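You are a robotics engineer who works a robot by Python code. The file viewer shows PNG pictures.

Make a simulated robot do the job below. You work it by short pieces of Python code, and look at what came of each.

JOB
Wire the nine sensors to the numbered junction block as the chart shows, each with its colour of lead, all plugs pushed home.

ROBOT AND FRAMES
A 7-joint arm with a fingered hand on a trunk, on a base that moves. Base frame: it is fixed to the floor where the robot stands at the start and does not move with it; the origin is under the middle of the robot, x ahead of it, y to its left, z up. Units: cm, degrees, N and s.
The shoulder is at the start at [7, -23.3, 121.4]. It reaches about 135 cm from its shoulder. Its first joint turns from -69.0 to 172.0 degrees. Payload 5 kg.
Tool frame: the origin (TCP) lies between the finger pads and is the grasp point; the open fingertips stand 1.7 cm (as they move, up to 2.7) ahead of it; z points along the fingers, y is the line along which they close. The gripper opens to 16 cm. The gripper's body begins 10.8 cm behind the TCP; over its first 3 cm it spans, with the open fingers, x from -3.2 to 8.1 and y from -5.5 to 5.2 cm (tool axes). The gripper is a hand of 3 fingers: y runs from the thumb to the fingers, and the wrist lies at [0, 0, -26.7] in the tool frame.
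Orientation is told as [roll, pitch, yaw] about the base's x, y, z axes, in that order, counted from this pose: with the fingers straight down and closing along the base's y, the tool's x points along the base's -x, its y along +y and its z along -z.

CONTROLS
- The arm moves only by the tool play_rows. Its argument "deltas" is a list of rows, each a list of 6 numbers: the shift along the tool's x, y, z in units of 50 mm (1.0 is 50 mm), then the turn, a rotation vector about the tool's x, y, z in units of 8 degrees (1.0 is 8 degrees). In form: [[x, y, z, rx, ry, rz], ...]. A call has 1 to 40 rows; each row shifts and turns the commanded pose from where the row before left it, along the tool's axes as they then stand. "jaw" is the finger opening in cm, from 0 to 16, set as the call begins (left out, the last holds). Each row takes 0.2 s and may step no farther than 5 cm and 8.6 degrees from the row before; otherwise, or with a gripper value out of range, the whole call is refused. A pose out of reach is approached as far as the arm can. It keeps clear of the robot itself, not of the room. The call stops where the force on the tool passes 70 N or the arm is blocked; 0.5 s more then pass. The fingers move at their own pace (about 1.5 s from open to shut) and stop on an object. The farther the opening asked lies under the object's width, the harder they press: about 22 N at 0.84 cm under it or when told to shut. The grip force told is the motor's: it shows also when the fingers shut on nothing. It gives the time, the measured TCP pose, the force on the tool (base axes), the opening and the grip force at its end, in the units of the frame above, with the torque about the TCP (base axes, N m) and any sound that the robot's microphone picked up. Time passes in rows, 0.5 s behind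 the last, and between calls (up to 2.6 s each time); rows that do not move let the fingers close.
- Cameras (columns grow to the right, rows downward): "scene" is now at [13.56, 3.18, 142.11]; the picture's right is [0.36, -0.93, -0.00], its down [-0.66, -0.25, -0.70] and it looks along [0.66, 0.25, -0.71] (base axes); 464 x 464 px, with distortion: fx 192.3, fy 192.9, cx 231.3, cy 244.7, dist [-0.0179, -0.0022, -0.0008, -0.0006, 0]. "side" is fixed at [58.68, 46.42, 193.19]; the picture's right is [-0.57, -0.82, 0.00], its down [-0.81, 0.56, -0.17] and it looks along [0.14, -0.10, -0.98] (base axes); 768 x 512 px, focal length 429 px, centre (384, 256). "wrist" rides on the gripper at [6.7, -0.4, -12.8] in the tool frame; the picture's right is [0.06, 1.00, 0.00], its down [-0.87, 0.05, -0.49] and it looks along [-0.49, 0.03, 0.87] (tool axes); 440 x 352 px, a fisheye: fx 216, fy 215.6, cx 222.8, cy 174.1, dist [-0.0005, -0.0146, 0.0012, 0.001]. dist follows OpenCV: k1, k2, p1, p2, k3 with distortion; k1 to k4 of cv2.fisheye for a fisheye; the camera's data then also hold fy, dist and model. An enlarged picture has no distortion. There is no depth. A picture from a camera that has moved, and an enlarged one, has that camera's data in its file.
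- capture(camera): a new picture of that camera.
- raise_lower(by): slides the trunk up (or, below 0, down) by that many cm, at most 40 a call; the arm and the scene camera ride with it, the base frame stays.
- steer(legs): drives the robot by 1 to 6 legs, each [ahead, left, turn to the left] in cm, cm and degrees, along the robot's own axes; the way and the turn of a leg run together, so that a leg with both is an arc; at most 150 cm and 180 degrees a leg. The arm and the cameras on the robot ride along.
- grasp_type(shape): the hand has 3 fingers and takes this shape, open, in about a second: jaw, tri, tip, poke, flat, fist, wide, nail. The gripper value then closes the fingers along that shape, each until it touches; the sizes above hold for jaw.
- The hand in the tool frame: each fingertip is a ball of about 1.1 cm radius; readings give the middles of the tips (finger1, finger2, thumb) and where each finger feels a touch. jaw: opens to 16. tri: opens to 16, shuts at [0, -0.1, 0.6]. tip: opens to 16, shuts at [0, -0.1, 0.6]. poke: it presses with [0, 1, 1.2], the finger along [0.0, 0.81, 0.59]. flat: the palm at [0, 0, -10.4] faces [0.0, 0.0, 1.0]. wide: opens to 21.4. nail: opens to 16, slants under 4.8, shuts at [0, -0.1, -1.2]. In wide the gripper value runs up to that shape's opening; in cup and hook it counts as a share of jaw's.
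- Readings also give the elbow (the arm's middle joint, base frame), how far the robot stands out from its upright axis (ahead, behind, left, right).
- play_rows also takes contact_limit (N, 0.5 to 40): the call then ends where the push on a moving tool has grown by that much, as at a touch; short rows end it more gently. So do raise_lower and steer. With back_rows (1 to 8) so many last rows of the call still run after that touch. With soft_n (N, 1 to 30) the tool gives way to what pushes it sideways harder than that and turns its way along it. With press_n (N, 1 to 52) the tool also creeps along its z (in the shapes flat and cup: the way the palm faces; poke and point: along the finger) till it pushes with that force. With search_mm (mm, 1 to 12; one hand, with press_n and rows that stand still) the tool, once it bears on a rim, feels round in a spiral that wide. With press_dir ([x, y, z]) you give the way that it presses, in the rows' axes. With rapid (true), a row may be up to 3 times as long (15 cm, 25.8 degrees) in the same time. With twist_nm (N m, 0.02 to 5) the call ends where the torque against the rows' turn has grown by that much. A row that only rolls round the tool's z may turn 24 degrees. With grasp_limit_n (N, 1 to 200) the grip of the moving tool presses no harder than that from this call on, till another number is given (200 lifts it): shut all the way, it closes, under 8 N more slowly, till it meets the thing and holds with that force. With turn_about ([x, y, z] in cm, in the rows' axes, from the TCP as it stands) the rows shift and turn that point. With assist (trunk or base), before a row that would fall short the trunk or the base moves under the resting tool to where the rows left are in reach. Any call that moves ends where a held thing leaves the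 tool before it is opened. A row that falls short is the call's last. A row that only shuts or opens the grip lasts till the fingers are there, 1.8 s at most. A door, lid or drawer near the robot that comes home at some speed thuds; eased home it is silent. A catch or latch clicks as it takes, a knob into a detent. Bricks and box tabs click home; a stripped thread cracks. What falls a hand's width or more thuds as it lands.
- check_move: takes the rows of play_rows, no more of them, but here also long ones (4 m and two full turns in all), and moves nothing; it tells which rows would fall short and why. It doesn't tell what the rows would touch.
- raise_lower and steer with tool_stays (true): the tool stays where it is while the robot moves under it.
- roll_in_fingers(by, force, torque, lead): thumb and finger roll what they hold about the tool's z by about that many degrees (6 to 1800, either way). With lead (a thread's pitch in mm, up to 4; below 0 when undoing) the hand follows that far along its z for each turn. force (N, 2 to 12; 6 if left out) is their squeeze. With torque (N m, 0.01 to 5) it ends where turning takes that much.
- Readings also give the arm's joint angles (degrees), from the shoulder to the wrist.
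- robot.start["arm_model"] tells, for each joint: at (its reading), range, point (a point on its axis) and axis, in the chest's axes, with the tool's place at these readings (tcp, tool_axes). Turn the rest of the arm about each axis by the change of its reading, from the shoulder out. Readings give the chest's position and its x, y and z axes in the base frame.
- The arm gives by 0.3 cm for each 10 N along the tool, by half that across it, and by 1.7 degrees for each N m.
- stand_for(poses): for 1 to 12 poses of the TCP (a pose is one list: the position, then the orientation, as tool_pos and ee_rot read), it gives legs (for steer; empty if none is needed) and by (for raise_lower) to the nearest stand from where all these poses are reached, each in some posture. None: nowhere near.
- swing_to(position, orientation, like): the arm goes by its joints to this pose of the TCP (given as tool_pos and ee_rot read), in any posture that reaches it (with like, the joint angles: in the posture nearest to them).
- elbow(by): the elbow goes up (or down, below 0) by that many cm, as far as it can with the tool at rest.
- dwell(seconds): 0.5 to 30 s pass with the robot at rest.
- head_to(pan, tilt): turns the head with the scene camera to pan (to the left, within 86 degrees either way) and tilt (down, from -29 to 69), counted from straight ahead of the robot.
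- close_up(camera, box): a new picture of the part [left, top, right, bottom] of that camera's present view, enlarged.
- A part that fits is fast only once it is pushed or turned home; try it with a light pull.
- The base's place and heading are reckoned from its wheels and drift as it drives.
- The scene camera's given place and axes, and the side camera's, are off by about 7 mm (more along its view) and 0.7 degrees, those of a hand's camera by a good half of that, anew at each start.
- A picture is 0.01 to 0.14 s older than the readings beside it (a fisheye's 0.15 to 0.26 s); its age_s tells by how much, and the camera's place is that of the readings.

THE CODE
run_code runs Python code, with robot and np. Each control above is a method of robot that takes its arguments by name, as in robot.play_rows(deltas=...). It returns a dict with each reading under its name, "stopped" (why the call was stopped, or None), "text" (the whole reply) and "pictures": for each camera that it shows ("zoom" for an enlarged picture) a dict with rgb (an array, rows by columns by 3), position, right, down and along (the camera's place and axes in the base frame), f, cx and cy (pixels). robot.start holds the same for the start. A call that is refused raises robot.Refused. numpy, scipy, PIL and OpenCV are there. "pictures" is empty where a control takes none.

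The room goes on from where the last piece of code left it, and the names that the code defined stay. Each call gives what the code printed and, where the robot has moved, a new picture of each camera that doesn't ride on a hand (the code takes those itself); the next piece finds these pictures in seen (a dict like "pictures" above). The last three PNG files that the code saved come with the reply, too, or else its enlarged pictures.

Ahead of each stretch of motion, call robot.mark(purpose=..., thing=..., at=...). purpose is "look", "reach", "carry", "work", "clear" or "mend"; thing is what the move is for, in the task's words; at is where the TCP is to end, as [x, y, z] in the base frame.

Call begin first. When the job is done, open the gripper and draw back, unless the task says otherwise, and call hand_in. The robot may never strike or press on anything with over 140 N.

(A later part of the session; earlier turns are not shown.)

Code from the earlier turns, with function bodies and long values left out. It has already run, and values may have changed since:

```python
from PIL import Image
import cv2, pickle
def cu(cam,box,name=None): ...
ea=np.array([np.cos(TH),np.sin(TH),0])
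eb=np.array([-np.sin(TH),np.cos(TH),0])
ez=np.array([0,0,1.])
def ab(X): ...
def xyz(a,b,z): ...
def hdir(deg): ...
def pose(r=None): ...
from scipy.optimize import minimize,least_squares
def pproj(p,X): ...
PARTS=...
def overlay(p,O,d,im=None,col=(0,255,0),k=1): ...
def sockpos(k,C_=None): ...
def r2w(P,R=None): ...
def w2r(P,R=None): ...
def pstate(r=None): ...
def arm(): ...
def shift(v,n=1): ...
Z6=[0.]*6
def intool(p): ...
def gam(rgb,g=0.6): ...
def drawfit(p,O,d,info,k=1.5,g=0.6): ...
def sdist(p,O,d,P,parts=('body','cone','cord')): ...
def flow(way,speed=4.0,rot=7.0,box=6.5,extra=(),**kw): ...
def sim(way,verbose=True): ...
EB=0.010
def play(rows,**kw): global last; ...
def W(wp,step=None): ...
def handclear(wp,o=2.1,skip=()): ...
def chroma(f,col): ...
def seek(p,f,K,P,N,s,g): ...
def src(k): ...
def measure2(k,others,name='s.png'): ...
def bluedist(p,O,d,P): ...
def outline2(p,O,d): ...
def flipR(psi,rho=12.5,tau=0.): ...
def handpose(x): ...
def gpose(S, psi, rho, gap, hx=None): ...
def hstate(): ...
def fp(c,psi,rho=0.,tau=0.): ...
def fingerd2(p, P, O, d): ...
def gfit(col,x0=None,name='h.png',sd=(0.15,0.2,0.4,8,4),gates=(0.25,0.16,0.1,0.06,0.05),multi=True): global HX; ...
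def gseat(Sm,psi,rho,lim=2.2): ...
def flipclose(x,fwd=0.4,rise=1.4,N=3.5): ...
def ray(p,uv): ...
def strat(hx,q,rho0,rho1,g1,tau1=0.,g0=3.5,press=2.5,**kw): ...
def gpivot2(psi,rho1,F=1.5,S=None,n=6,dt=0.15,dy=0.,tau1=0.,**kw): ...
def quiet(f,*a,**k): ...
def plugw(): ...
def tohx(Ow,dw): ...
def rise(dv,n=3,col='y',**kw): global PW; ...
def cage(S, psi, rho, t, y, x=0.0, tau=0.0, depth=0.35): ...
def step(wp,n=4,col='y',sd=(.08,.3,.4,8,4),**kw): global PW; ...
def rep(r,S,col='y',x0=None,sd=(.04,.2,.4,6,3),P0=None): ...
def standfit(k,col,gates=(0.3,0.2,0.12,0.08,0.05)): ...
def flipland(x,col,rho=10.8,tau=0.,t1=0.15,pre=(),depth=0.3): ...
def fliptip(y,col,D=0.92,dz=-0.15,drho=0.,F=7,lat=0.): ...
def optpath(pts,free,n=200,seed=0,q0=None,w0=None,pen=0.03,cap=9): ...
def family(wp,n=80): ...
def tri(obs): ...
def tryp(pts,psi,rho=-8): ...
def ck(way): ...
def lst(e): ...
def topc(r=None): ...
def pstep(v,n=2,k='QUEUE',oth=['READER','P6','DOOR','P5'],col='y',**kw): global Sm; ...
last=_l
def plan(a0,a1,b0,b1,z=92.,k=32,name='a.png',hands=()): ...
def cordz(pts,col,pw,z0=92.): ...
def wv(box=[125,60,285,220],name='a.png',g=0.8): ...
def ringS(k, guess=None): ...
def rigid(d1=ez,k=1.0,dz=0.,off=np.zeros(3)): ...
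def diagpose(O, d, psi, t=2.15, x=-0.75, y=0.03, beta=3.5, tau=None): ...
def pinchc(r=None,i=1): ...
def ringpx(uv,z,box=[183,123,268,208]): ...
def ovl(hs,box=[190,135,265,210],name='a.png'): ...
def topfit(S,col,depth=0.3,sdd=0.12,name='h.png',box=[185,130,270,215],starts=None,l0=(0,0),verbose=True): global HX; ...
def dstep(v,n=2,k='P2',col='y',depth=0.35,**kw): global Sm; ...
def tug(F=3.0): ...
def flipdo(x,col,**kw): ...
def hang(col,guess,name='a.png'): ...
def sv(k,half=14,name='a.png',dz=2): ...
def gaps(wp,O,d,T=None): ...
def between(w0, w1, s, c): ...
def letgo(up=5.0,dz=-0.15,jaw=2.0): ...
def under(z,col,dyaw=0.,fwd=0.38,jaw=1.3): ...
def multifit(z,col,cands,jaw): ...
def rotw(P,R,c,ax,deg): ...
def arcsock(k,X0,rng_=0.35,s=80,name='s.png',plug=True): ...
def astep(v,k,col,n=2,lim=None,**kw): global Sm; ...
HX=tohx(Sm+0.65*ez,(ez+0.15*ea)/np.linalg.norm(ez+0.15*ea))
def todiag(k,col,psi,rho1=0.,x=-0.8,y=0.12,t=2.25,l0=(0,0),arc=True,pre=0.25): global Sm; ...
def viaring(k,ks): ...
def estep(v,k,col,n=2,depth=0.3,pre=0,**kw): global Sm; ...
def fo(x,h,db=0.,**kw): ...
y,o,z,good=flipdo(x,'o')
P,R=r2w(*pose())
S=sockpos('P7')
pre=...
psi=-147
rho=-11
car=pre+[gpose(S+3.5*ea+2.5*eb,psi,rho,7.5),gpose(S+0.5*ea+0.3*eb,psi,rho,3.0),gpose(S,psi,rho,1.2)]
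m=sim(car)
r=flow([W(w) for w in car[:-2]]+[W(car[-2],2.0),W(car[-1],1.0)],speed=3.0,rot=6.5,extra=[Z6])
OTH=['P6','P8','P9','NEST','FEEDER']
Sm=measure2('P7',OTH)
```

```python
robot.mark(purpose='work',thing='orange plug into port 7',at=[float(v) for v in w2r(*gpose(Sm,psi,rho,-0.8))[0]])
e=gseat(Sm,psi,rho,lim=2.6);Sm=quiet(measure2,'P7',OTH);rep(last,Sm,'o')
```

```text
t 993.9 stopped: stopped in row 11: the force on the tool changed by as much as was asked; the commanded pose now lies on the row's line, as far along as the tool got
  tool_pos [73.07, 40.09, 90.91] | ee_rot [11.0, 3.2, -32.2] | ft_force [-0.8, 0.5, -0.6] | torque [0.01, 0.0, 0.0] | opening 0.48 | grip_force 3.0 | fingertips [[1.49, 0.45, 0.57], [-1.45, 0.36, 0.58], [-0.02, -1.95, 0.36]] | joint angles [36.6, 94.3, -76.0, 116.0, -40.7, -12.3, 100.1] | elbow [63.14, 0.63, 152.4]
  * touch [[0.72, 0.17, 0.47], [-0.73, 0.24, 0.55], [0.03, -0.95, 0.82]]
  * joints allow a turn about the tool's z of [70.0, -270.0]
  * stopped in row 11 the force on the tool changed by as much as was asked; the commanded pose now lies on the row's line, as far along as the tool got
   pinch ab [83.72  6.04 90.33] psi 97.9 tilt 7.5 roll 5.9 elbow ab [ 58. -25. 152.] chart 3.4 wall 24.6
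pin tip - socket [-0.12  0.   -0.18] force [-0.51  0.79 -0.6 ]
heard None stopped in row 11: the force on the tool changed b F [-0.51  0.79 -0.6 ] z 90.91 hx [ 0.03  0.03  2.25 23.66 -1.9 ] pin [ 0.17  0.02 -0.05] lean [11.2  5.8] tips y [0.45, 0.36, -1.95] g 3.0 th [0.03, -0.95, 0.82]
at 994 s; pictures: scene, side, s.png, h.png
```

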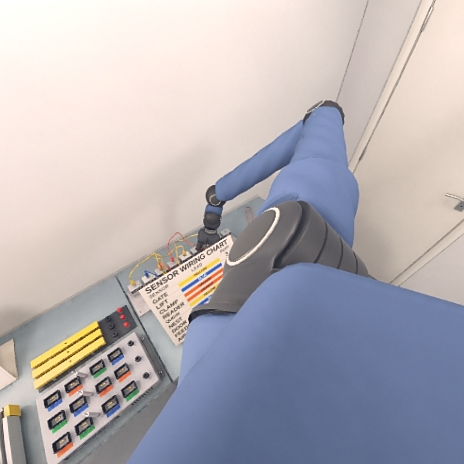

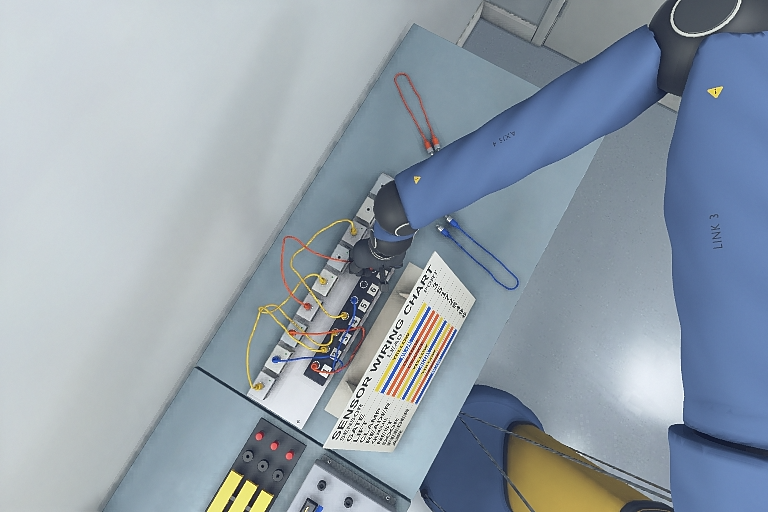

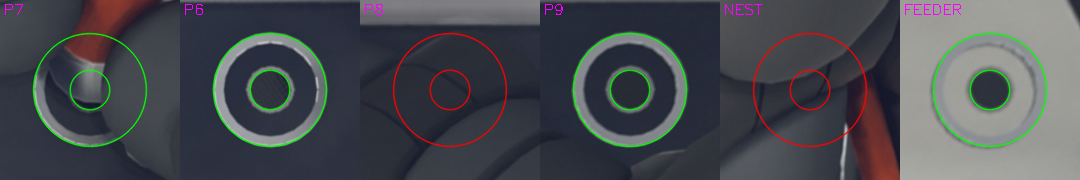

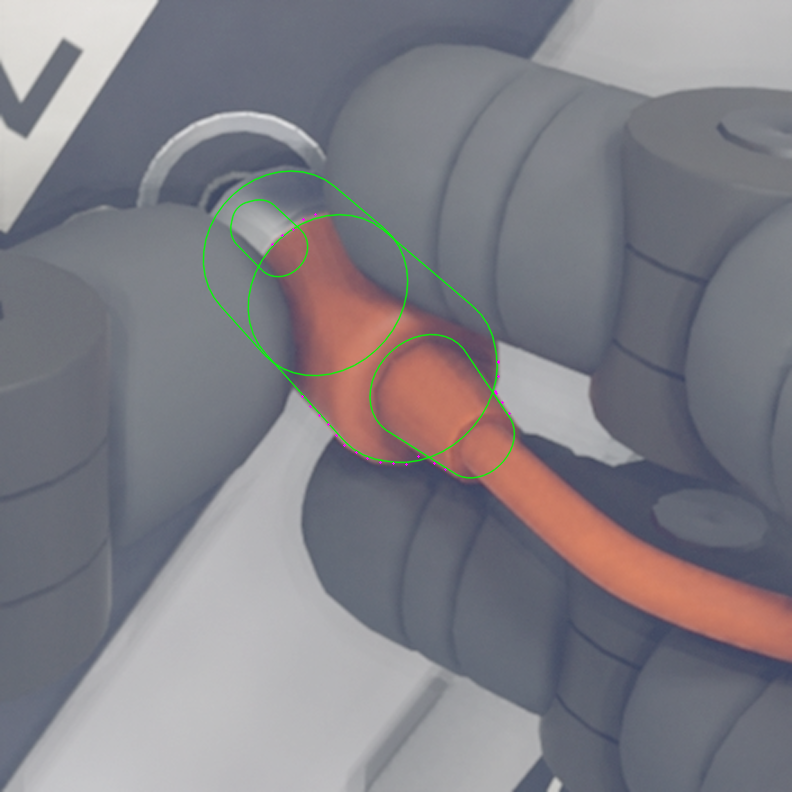

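```python
hx=gpivot2(psi,-11,F=2.0,S=Sm,dt=0.0,tau1=float(HX[4]));Sm=quiet(measure2,'P7',OTH);rep(last,Sm,'o',x0=hx,sd=(.1,.2,.4,8,3));print(pstate(),arm())
```

```text
pivot None [0.45 0.01 0.6 ] 0.42 3.4 None [[1.47, 0.46, 0.47], [-1.45, 0.36, 0.58], [-0.02, -1.95, 0.36]] [[0.82, 0.16, 0.52], [-0.65, 0.11, 0.49], [0.02, -0.69, 0.62]]
heard None None F [0.45 0.01 0.6 ] z 90.82 hx [ 0.01  0.11  2.15 12.03 -2.05] pin [ 0.06 -0.   -0.13] lean [0.5 0.5] tips y [0.46, 0.36, -1.95] g 3.4 th [0.02, -0.69, 0.62]
pinch ab [83.12  5.68 90.26] psi 98.1 tilt 6.5 roll 6.8 elbow ab [ 57. -25. 153.] chart 2.2 wall 25.6
at 996 s; pictures: scene, side, s.png, h.png
```

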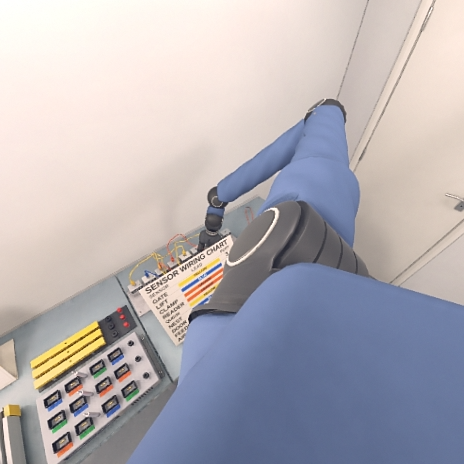

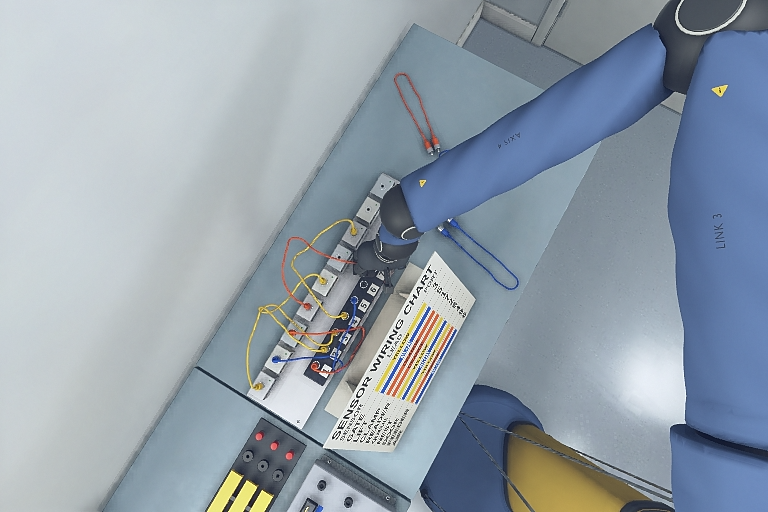

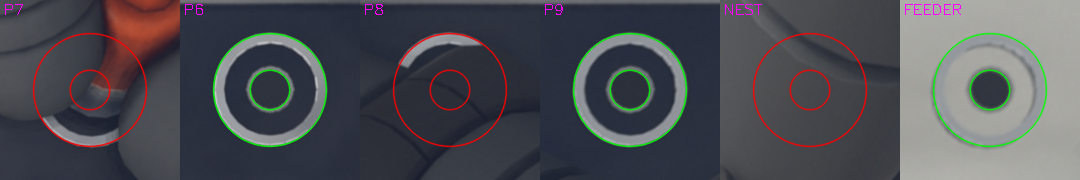

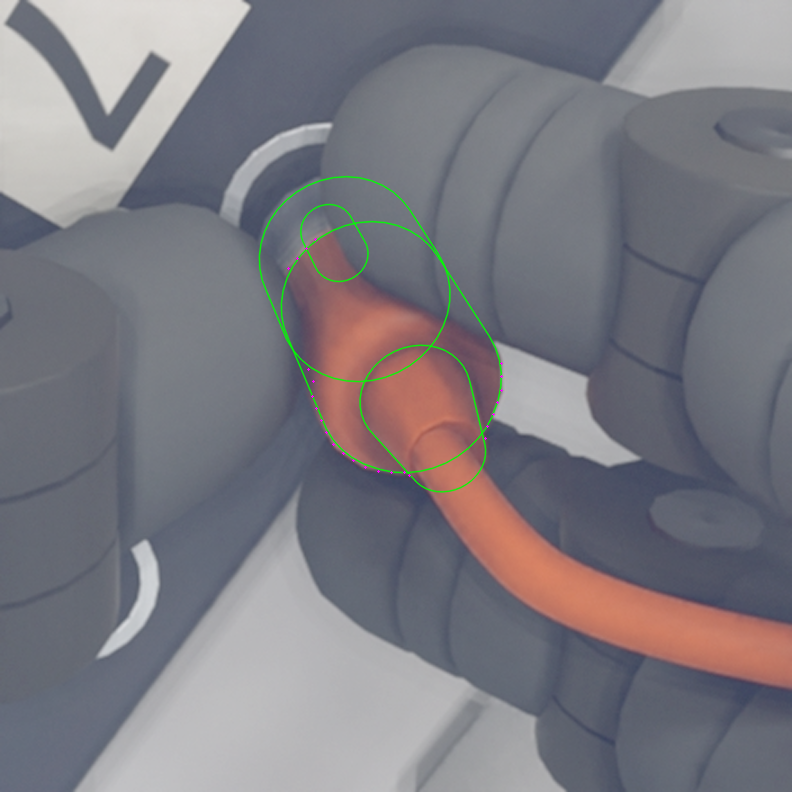

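```python
r=play(shift(-0.6*ez,4)+[Z6]*2);Sm=quiet(measure2,'P7',OTH);rep(r,Sm,'o',sd=(.1,.2,.3,6,3));print(r.get('touch'),handclear(r2w(*pose()),0.4))
```

```text
heard None None F [-0.12  0.22  1.32] z 90.57 hx [-0.02  0.2   1.87 11.9  -1.87] pin [ 0.1   0.08 -0.26] lean [0.5 0.3] tips y [0.46, 0.29, -1.76] g 3.7 th [0.0, -0.69, 0.74]
[[0.83, 0.22, 0.44], [-0.74, 0.29, 0.57], [0.0, -0.69, 0.74]] sens 2.7 block 1.3 wall 22.7 table 5.3 plug 4.9 P5
at 997 s; pictures: scene, side, s.png, h.png
```

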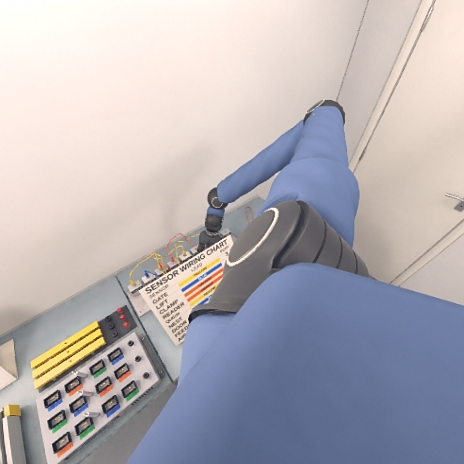

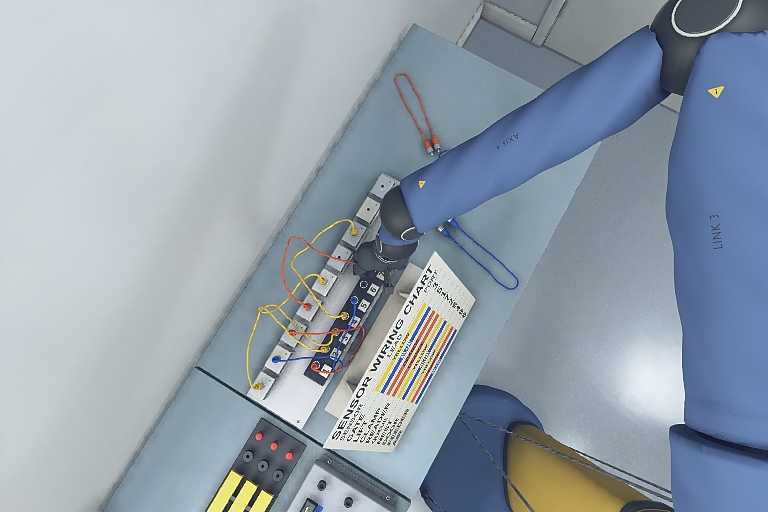

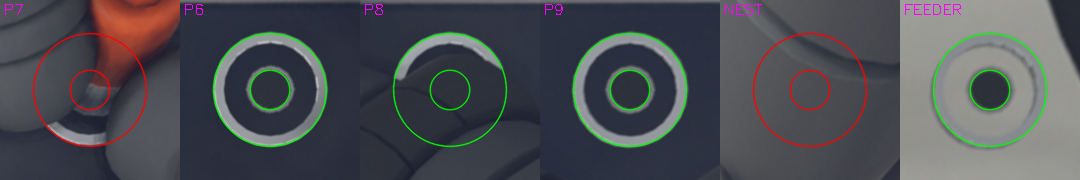

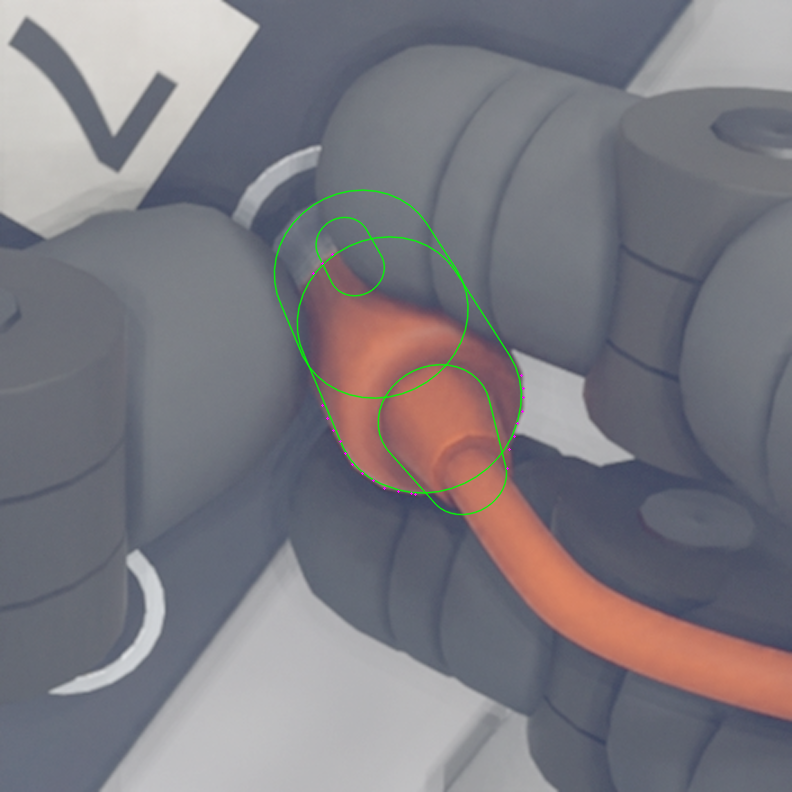

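```python
r=play(shift(-0.25*ez,1)+[Z6]*2,jaw=1.45,grasp_limit_n=6);Sm=quiet(measure2,'P7',OTH);print(r.get('touch'),r['fingertips'],r['ft_force'],r.get('heard'))
x=topfit(Sm,'o',depth=0.22,sdd=0.15,l0=(7,4));O,d=plugw();wv([110,50,300,240]);print(gaps(r2w(*pose()),O,d))
```

```text
None [[1.53, 2.02, 0.63], [-1.53, 2.05, 0.7], [0.04, -1.85, 0.43]] [-0.6, 0.6, -0.2] None
topfit lean [30.1 16.1] depth 0.71 pin off [-0.03 -0.06] q 41 hx [-0.31  1.83  2.74 43.98  1.96]
(array([ 0.22, -0.4 ,  1.  ]), array([2.78, 2.86, 0.29]))
at 999 s; pictures: scene, side, s.png, h.png, a.png
```

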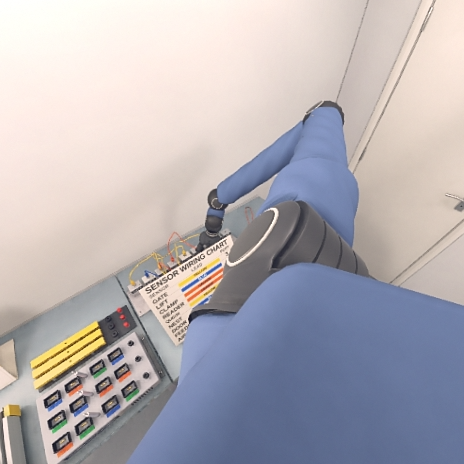

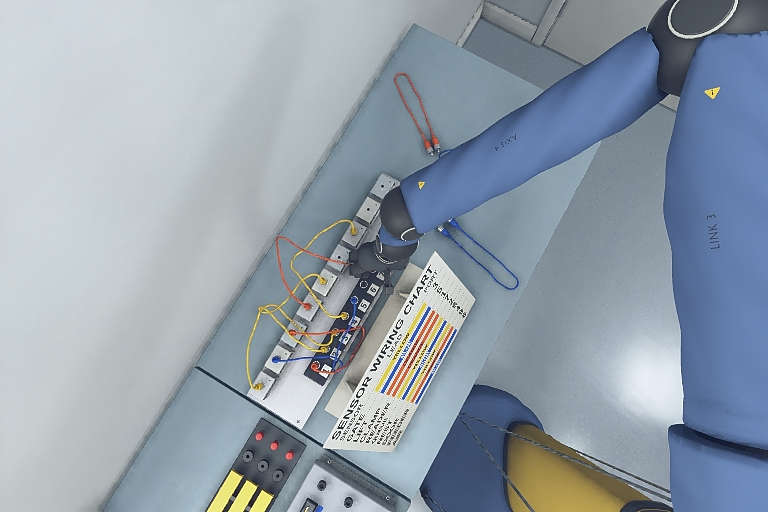

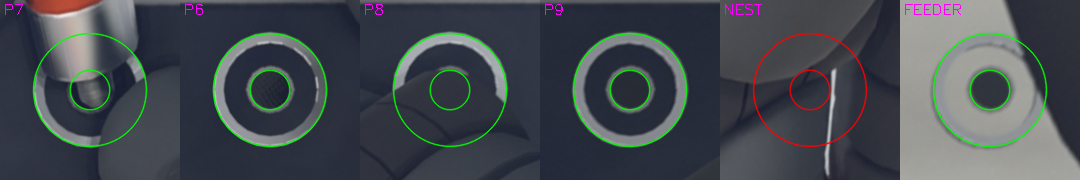

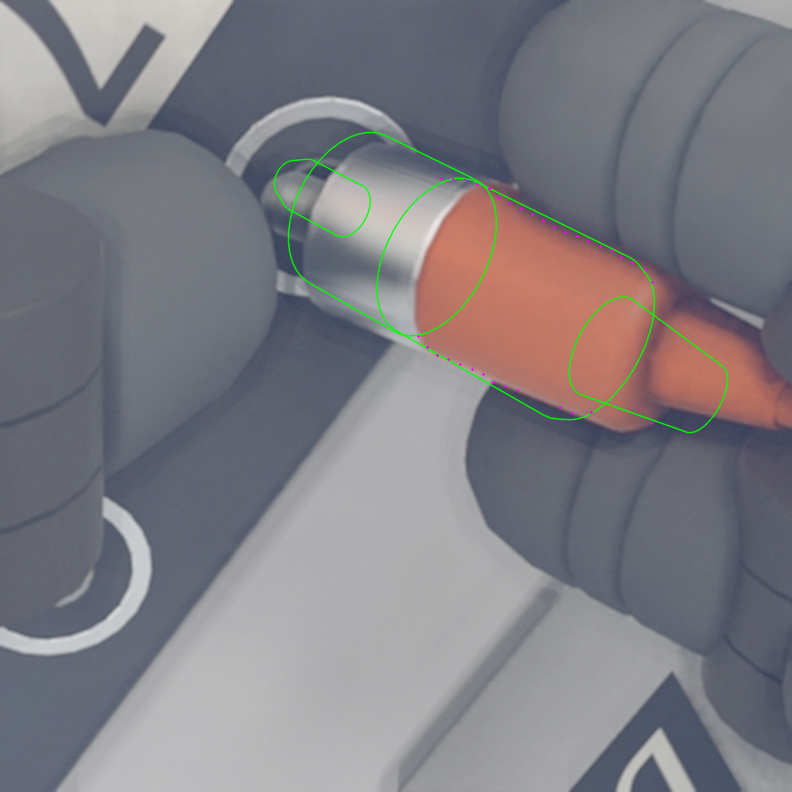

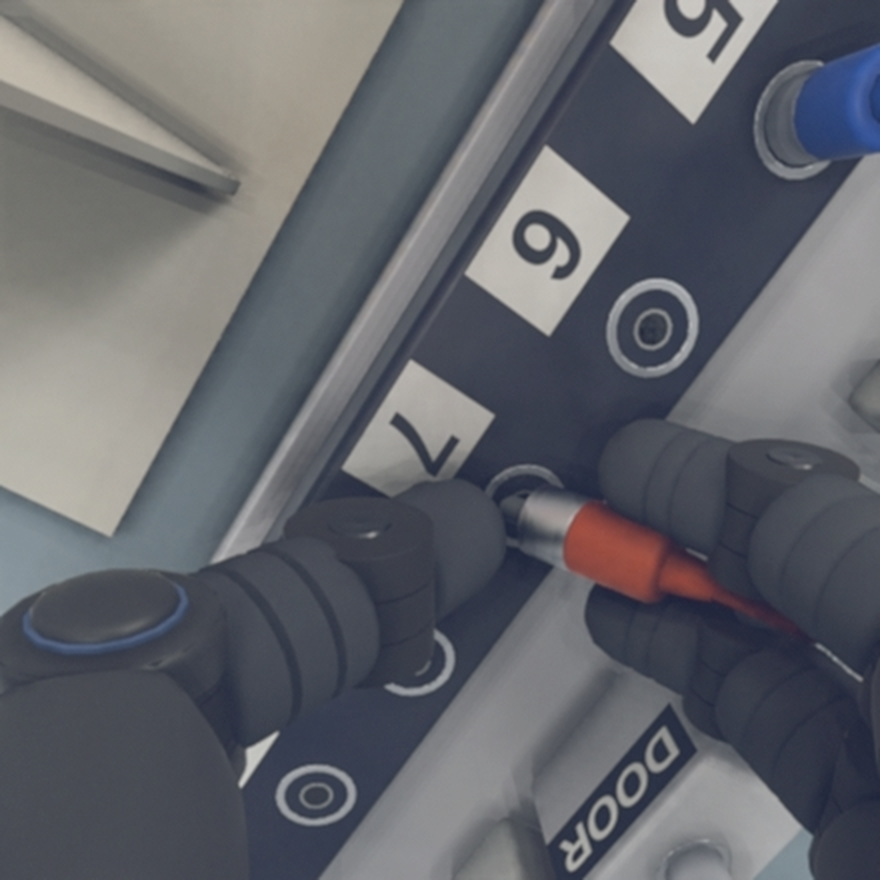

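```python
def freefit(col,cands,box=[185,130,285,230],sd=(.3,.4,.5,10,6),name='h.png'):
    global HX
    p=intool(cu('wrist',box));f=cv2.GaussianBlur(p['rgb'].astype(np.float32),(0,0),0.7);K=cv2.GaussianBlur(chroma(f,col),(0,0),1.0);sd=np.array(sd,float);out=[]
    for x0 in cands:
        x0=np.array(x0,float);x=x0.copy()
        for g in (0.4,0.25,0.15,0.08,0.05):
            O,d=handpose(x);P0,N,s=outline2(p,O,d);P,con,outk=seek(p,f,K,P0,N,s,g);use=(con>0.05)&(np.linalg.norm(P-P0,axis=1)<(g+0.02)*s)&(fingerd2(p,P,O,d)>0.03)
            if use.sum()<12: break
            def raw(y): return bluedist(p,*handpose(y),P[use])/s-EB-y[5]
            def res(y): e=raw(y)/0.04;return np.r_[e/(1+(e/(g/0.05))**2)**0.3,(y[:5]-x0)/sd,y[5]/0.008]
            r_=least_squares(res,np.r_[x,0],x_scale=np.r_[sd,0.01]);x=r_.x[:5]
        else: out.append((np.exp(-(raw(r_.x)/0.025)**2).sum(),x,P[use]))
    q,x,Pu=max(out,key=lambda t:t[0]);HX=x;print('freefit',x,'q %.0f'%q)
    Image.fromarray(drawfit(p,*handpose(x),dict(P=Pu,eq=np.ones(len(Pu),bool)),k=1.8,g=0.55)).save(name);return x
c_=[]
for L_ in (30,36,42):
    for dz in (0.15,0.35):
        d_=np.cos(np.radians(L_))*ez+np.sin(np.radians(L_))*hdir(psi+180);c_.append(tohx(Sm+dz*ez+0.6*d_,d_))
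x=freefit('o',c_);O,d=plugw();print(hstate(),ab(O-0.6*d-Sm),gaps(r2w(*pose()),O,d))
P,R=r2w(*pose());u=np.cross(R[:,0],d);u*=np.sign(u@R[:,1]);print('fingers behind axis by',[(P+R@np.array(t)-O)@u for t in last['fingertips']])
```

```text
freefit [-0.36  2.2   2.73 58.86  5.38] q 81
pin tip [82.42  6.35 87.42] psi -147.4 rho -11.3 tau -1.9 lean [38.92 17.37] [-0.34 -0.11  0.24] (array([ 0.24, -0.45,  0.46]), array([ 2.38,  2.66, -0.67]))
fingers behind axis by [-0.06544259956362292, 0.00965244648047613, -2.2282761021510495]
at 999 s; pictures: h.png
```

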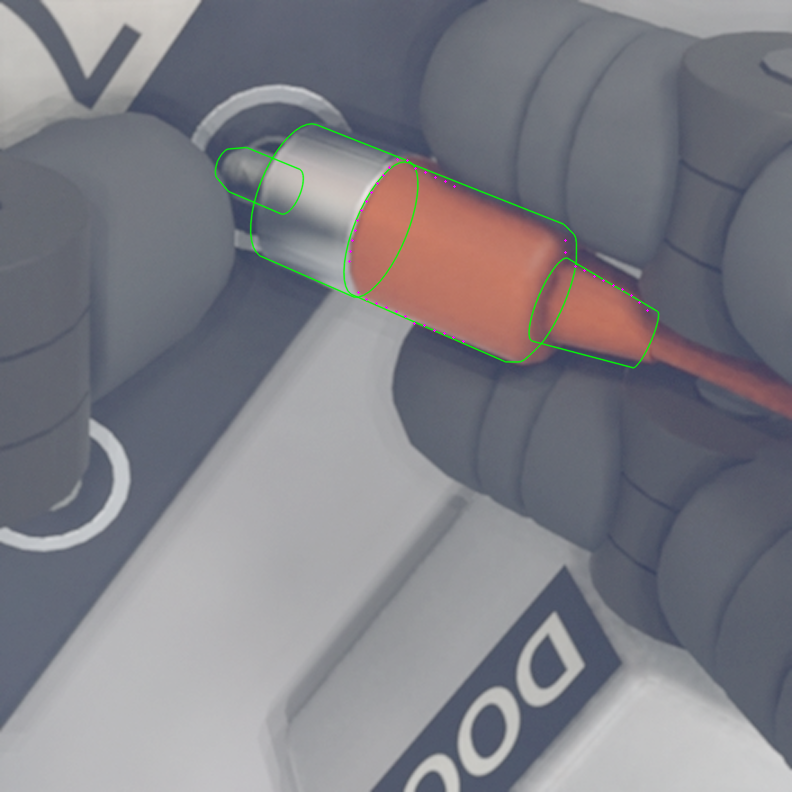

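```python
x=freefit('o',[[0,y_,s_,a_,0] for y_ in (1.0,1.4,1.8) for s_ in (1.2,1.8) for a_ in (45,55)],sd=(.03,.5,.6,10,2.5));O,d=plugw();print(hstate(),ab(O-0.6*d-Sm),gaps(r2w(*pose()),O,d))
u=np.cross(R[:,0],d);u*=np.sign(u@R[:,1]);print('fingers behind axis by',[(P+R@np.array(t)-O)@u for t in last['fingertips']])
```

```text
freefit [-0.01  1.22  1.77 72.81 11.17] q 115
pin tip [81.7   6.44 88.37] psi -147.4 rho -11.3 tau -1.9 lean [47.95 16.88] [-1.06 -0.02  1.19] (array([ 0.05, -0.24, -0.59]), array([ 2.21,  2.81, -1.07]))
fingers behind axis by [0.25877708018855633, 0.33308336790984283, -1.0509892584076694]
at 999 s; pictures: h.png
```

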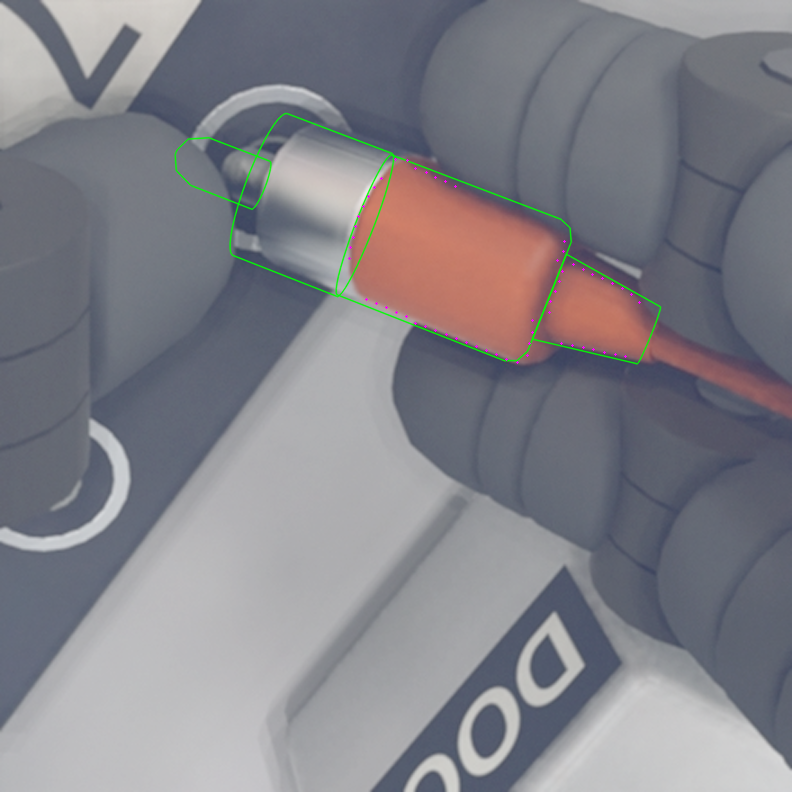

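```python
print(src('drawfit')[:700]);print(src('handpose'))
p=intool(cu('wrist',[185,130,285,230]));im=np.clip(255*(p['rgb']/255.)**0.6,0,255).astype(np.uint8);im=cv2.resize(im,None,fx=2.4,fy=2.4,interpolation=cv2.INTER_CUBIC);print(im.shape)
for g_ in range(0,im.shape[0],100):
    for h_ in range(0,im.shape[1],100): cv2.circle(im,(h_,g_),2,(255,0,255),-1)
Image.fromarray(im[:700]).save('a.png')
```

```text
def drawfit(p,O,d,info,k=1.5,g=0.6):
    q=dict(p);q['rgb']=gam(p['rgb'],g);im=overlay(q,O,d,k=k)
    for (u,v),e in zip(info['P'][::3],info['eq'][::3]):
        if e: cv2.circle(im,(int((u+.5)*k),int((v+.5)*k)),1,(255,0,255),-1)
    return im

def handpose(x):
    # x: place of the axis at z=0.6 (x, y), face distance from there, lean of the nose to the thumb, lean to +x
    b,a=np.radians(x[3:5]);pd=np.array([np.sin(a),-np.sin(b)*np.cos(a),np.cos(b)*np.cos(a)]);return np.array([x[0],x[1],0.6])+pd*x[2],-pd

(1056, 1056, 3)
at 999 s; pictures: a.png
```

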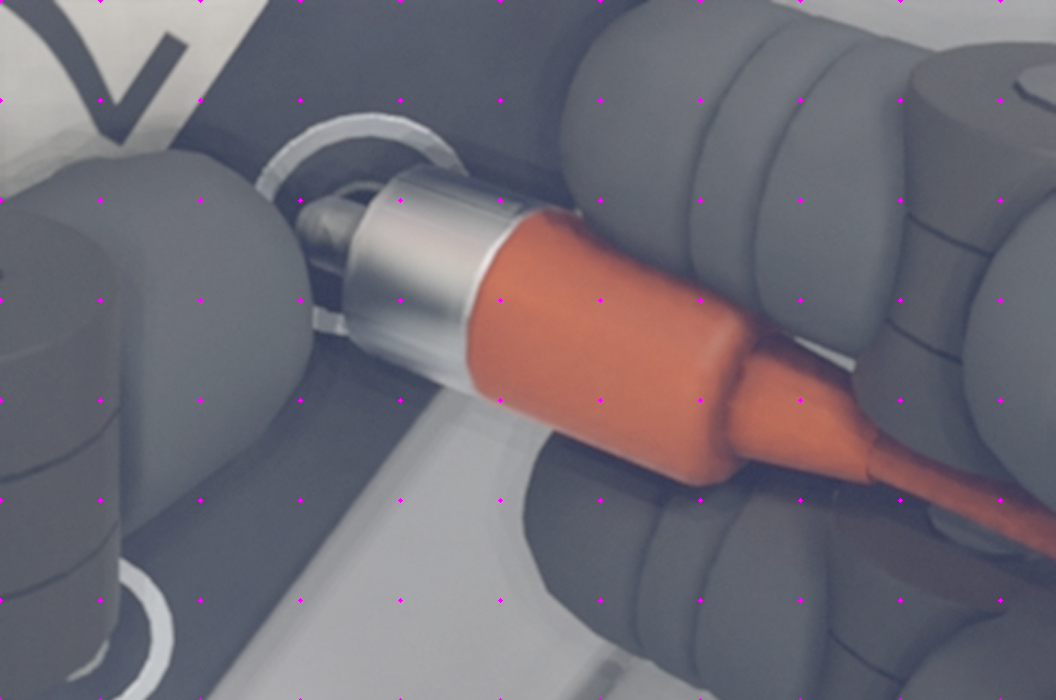

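```python
print(PARTS)
def circ(O,d,t,r_):
    e1=np.cross(d,[0.3,0.5,0.81]);e1/=np.linalg.norm(e1);e2=np.cross(d,e1);an=np.linspace(0,6.2832,720);return O+t*d+r_*(np.cos(an)[:,None]*e1+np.sin(an)[:,None]*e2)
def dcirc(p,O,d,t,r_,pts): Q=pproj(p,circ(O,d,t,r_));return np.array([np.linalg.norm(Q-q,axis=1).min() for q in pts])
k_=2.4;c2=lambda L_:(np.array(L_,float)+.5)/k_-.5
rim=c2([(410,168),(372,200),(352,245),(343,295),(350,335)]);bnd=c2([(540,210),(505,238),(480,280),(468,330),(475,385)]);side=c2([(400,364),(550,427),(680,480),(470,180)]);bt=c2([(880,435),(868,460),(868,483)])
def res(x):
    O,d=handpose(x);D=sdist(p,O,d,side,('body','sleeve')).min(0)
    return np.r_[dcirc(p,O,d,0,0.75,rim),dcirc(p,O,d,1.1,0.75,bnd),D,0.7*dcirc(p,O,d,PARTS['cone'][1][0] if isinstance(PARTS['cone'][1],(tuple,list)) else 4.1,0.3,bt),x[0]/0.1]
best=min((least_squares(res,[0,y_,s_,a_,0],x_scale=[.1,.1,.1,3,3]) for y_ in (1.2,1.8) for s_ in (1.5,2.2) for a_ in (45,58)),key=lambda s:s.cost)
HX=best.x;print(HX,best.cost,best.fun.round(1));O,d=plugw();print(hstate(),ab(O-0.6*d-Sm),gaps(r2w(*pose()),O,d))
u=np.cross(R[:,0],d);u*=np.sign(u@R[:,1]);print('fingers behind axis by',[(P+R@np.array(t)-O)@u for t in last['fingertips']])
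Image.fromarray(overlay(dict(p,rgb=gam(p['rgb'],0.6)),*handpose(HX),k=2)).save('h.png')
```

```text
{'pin': [(-0.9, 0.04), (-0.83, 0.17), (-0.65, 0.25), (0, 0.25)], 'sleeve': [(0, 0.74), (1.1, 0.74)], 'body': [(1.1, 0.725), (2.83, 0.725), (2.94, 0.68), (3.0, 0.56)], 'cone': [(3.0, 0.435), (4.0, 0.29)]}
[ 0.1   1.09  1.37 53.56  0.88] 4.631855863524659 [ 0.1  1.1  0.2  0.3  0.3  0.1  0.6  0.8  0.3  1.8 -0.3  0.8  0.5 -0.9  0.6  0.2  0.2  1. ]
pin tip [82.36  6.51 87.99] psi -147.4 rho -11.3 tau -1.9 lean [33.55 19.08] [-0.39  0.05  0.81] (array([-0.08,  0.12,  0.11]), array([ 2.07,  2.1 , -0.9 ]))
fingers behind axis by [0.573821253986048, 0.6479468777641985, -1.8852447975084425]
at 999 s; pictures: h.png
```

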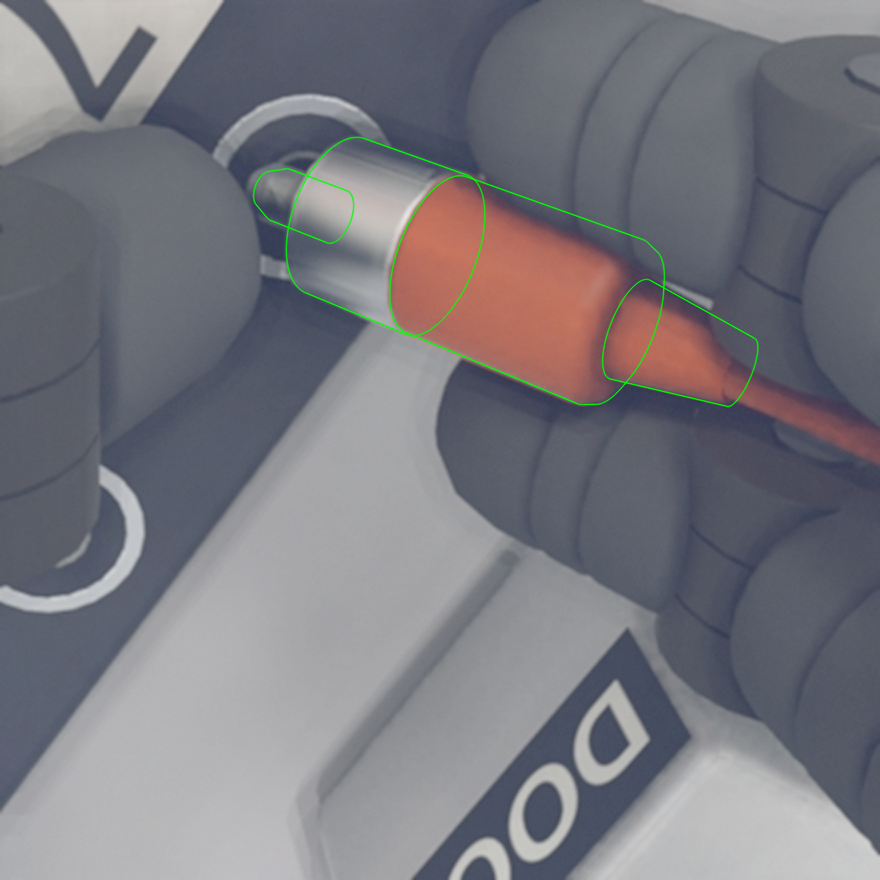

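```python
robot.mark(purpose='mend',thing='orange plug at port 7',at=[float(v) for v in pose()[0]+0.7*ez])
r=play(shift(0.7*ez,2));r=play([Z6]*4,jaw=0,grasp_limit_n=3.3);print(r['fingertips'],r.get('touch'),r['grip_force'],r['stopped'])
try:
    hx=gfit('o',x0=[0,0.4,1.5,28,0],sd=(.15,.25,.6,12,5));Sm=measure2('P7',OTH);print(hstate())
except ValueError: wv()
```

```text
[[1.43, 0.79, 0.63], [-1.48, 0.93, 0.6], [-0.01, -1.38, 0.45]] [[0.95, 0.98, 0.42], [-0.67, 1.3, 0.06], [0.09, -0.42, 0.62]] 4.0 None
gfit [ 0.16  0.72  1.55 37.18  7.09] pin end [ 0.43 -0.57  2.3 ] n 56 q 28 rms 0.036 sd [0.05 0.06 0.09 3.03 2.67] t of pads [1.41 1.87 0.43] gaps [-0.35  0.01  0.03]
   P7 off [ 0.06 -0.03] q 0.20
   P6 off [ 0.06 -0.01] q 0.71
   P8 off [ 0.13 -0.08] q 0.11
   P9 off [ 0.06 -0.12] q 0.74
   NEST off [-0.47 -0.6 ] q 0.04
   FEEDER off [ 0.12 -0.14] q 0.53
socket shift [-0.08  0.27 -0.13] rot [-0.01  0.11  0.26] sd [0.02 0.01 0.04] px 0.4 ['P6', 'P9', 'FEEDER']
pin end - socket [-0.68  0.26  0.66]
pin tip [82.18  6.81 87.92] psi -147.4 rho -11.3 tau -1.9 lean [25.58  6.18]
at 1001 s; pictures: scene, side, h.png, s.png
```

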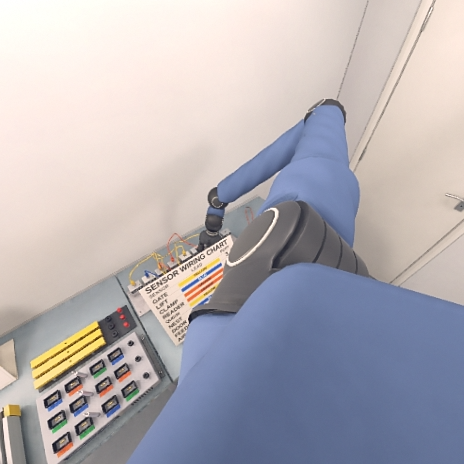

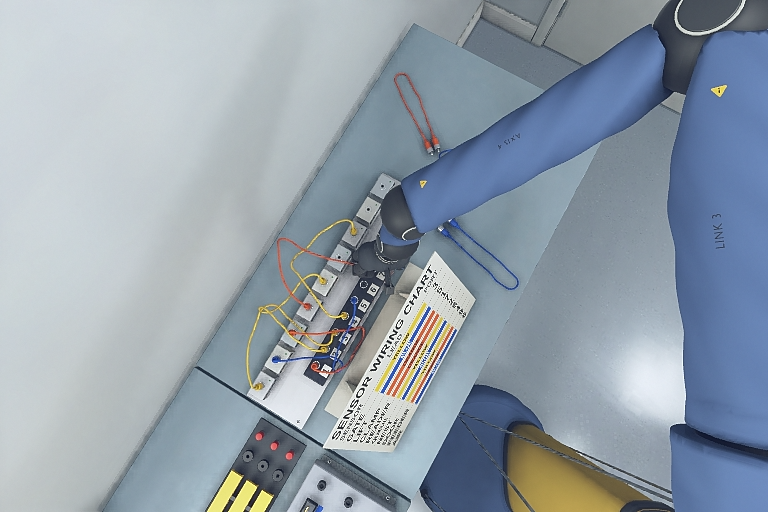

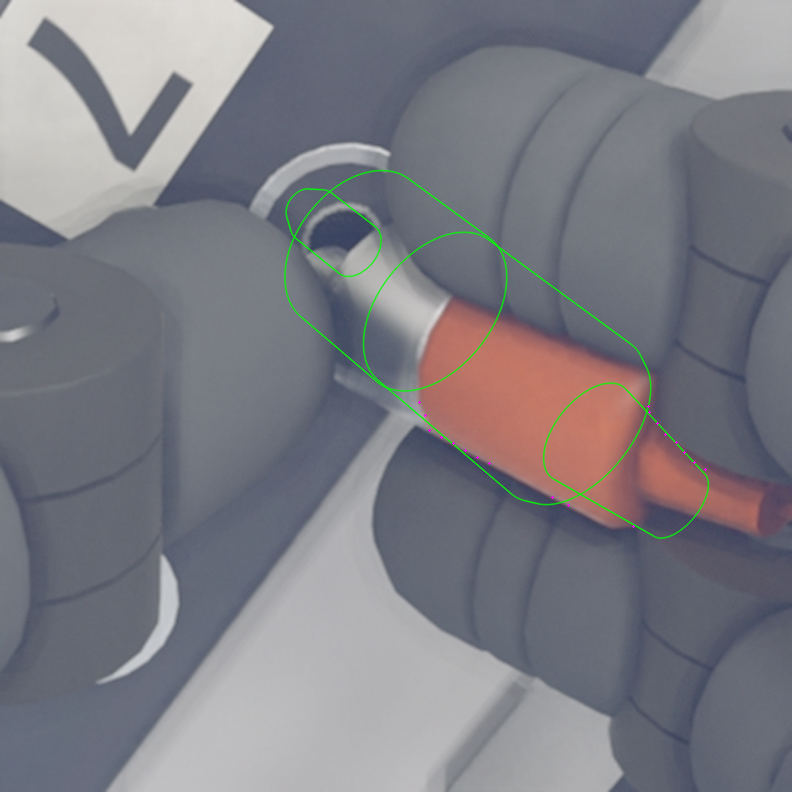

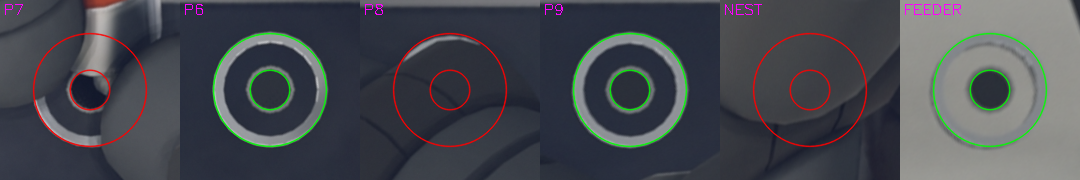

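```python
P,R=r2w(*pose())
xd=np.array([99.8,-8.5,-92.])
def dn(h,rho_=13):  # finger pair's middle h over the table, 1.1 behind the face
    R_=flipR(xd[2],rho_,0);return xyz(xd[0],xd[1],83.97+h)-1.3*hdir(xd[2])-R_@np.array([0,0.86,0.6]),R_
way=[(P+4*ez+1.0*ea+0.6*eb,R),fp((88,9,100),-140,-7,3),fp((95,9.5,103),-125,-2,9),fp((101,2,102.5),-103,4,10),fp((101.3,-6,97),-94,10,6),dn(5),dn(1.5)]
print(sim(way));[print(handclear(w,0.4)) for w in way]
```

```text
[84.  7. 95.] [ 38.  96. -74. 119. -45. -13. 102.] m 25 chart 3.8 wall 24.5
    [ 88.   9. 101.] [ 43.  91. -65. 118. -64. -14. 101.] m 20 chart 6.6 wall 20.0
    [ 95.   9. 104.] [ 49.  84. -61. 111. -78. -17.  87.] m 6 chart 11.6 wall 13.3
    [101.   2. 103.] [ 49.  84. -61. 100. -77. -16.  55.] m 6 chart 18.3 wall 7.3
    [101.  -6.  98.] [ 46.  84. -64.  91. -74. -17.  38.] m 8 chart 22.3 wall 5.9
    [100.  -8.  90.] [ 44.  79. -67.  83. -74. -17.  32.] m 10 chart 21.4 wall 3.8
    [100.  -8.  86.] [ 42.  77. -68.  81. -71. -17.  31.] m 13 chart 19.3 wall 3.8
(6.00442389693669, 3.8378838251952843, 3.807827276273045, 0.008890952400394999)
sens 4.6 block 5.3 wall 21.8 table 9.3 plug 5.2 P5
sens 9.1 block 11.6 wall 17.7 table 15.1 plug 5.9 QUEUE
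sens 11.9 block 17.2 wall 11.6 table 17.9 plug 7.8 QUEUE
sens 12.8 block 20.3 wall 7.1 table 17.2 plug 9.9 DOOR
sens 8.4 block 17.0 wall 7.2 table 11.7 plug 8.3 DOOR
sens 4.0 block 13.0 wall 6.8 table 4.0 plug 5.8 DOOR
sens 3.9 block 12.8 wall 6.8 table 0.5 plug 5.8 DOOR
at 1001 s; pictures: none, as the robot has not moved
```

```python
robot.mark(purpose='mend',thing='orange plug, set down to grip anew',at=[float(v) for v in w2r(*way[-1])[0]])
r=flow([W(w) for w in way[:-2]]+[W(way[-2],2.5),W(way[-1],1.0)],speed=3.0,rot=6.5,extra=[Z6],jaw=0,grasp_limit_n=2.5);print(r.get('touch'),r['fingertips'])
wv([150,100,310,260]);sv('FEEDER',half=42,name='b.png',dz=4);
```

```text
rows 28
t 1006.5 stopped: None
  tool_pos [94.13, 33.65, 86.39] | ee_rot [-13.2, -0.2, 22.9] | ft_force [0.2, 0.1, -0.1] | torque [0.0, -0.01, 0.01] | opening 0.27 | grip_force 2.6 | fingertips [[1.43, 0.79, 0.63], [-1.48, 0.93, 0.6], [-0.01, -1.37, 0.38]] | joint angles [41.8, 77.5, -67.4, 81.2, -70.6, -17.4, 31.2] | elbow [67.77, 10.36, 141.62]
  * touch [[0.9, 1.12, 0.35], [-0.53, 1.24, 0.16], [0.08, -0.4, 0.58]]
  * joints allow a turn about the tool's z of [140.0, -200.0]
   pinch ab [100.46  -8.32  85.9 ] psi 152.6 tilt -6.0 roll -14.6 elbow ab [ 66. -18. 142.] chart 19.5 wall 4.1
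[[0.9, 1.12, 0.35], [-0.53, 1.24, 0.16], [0.08, -0.4, 0.58]] [[1.43, 0.79, 0.63], [-1.48, 0.93, 0.6], [-0.01, -1.37, 0.38]]
at 1007 s; pictures: scene, side, a.png, b.png
```

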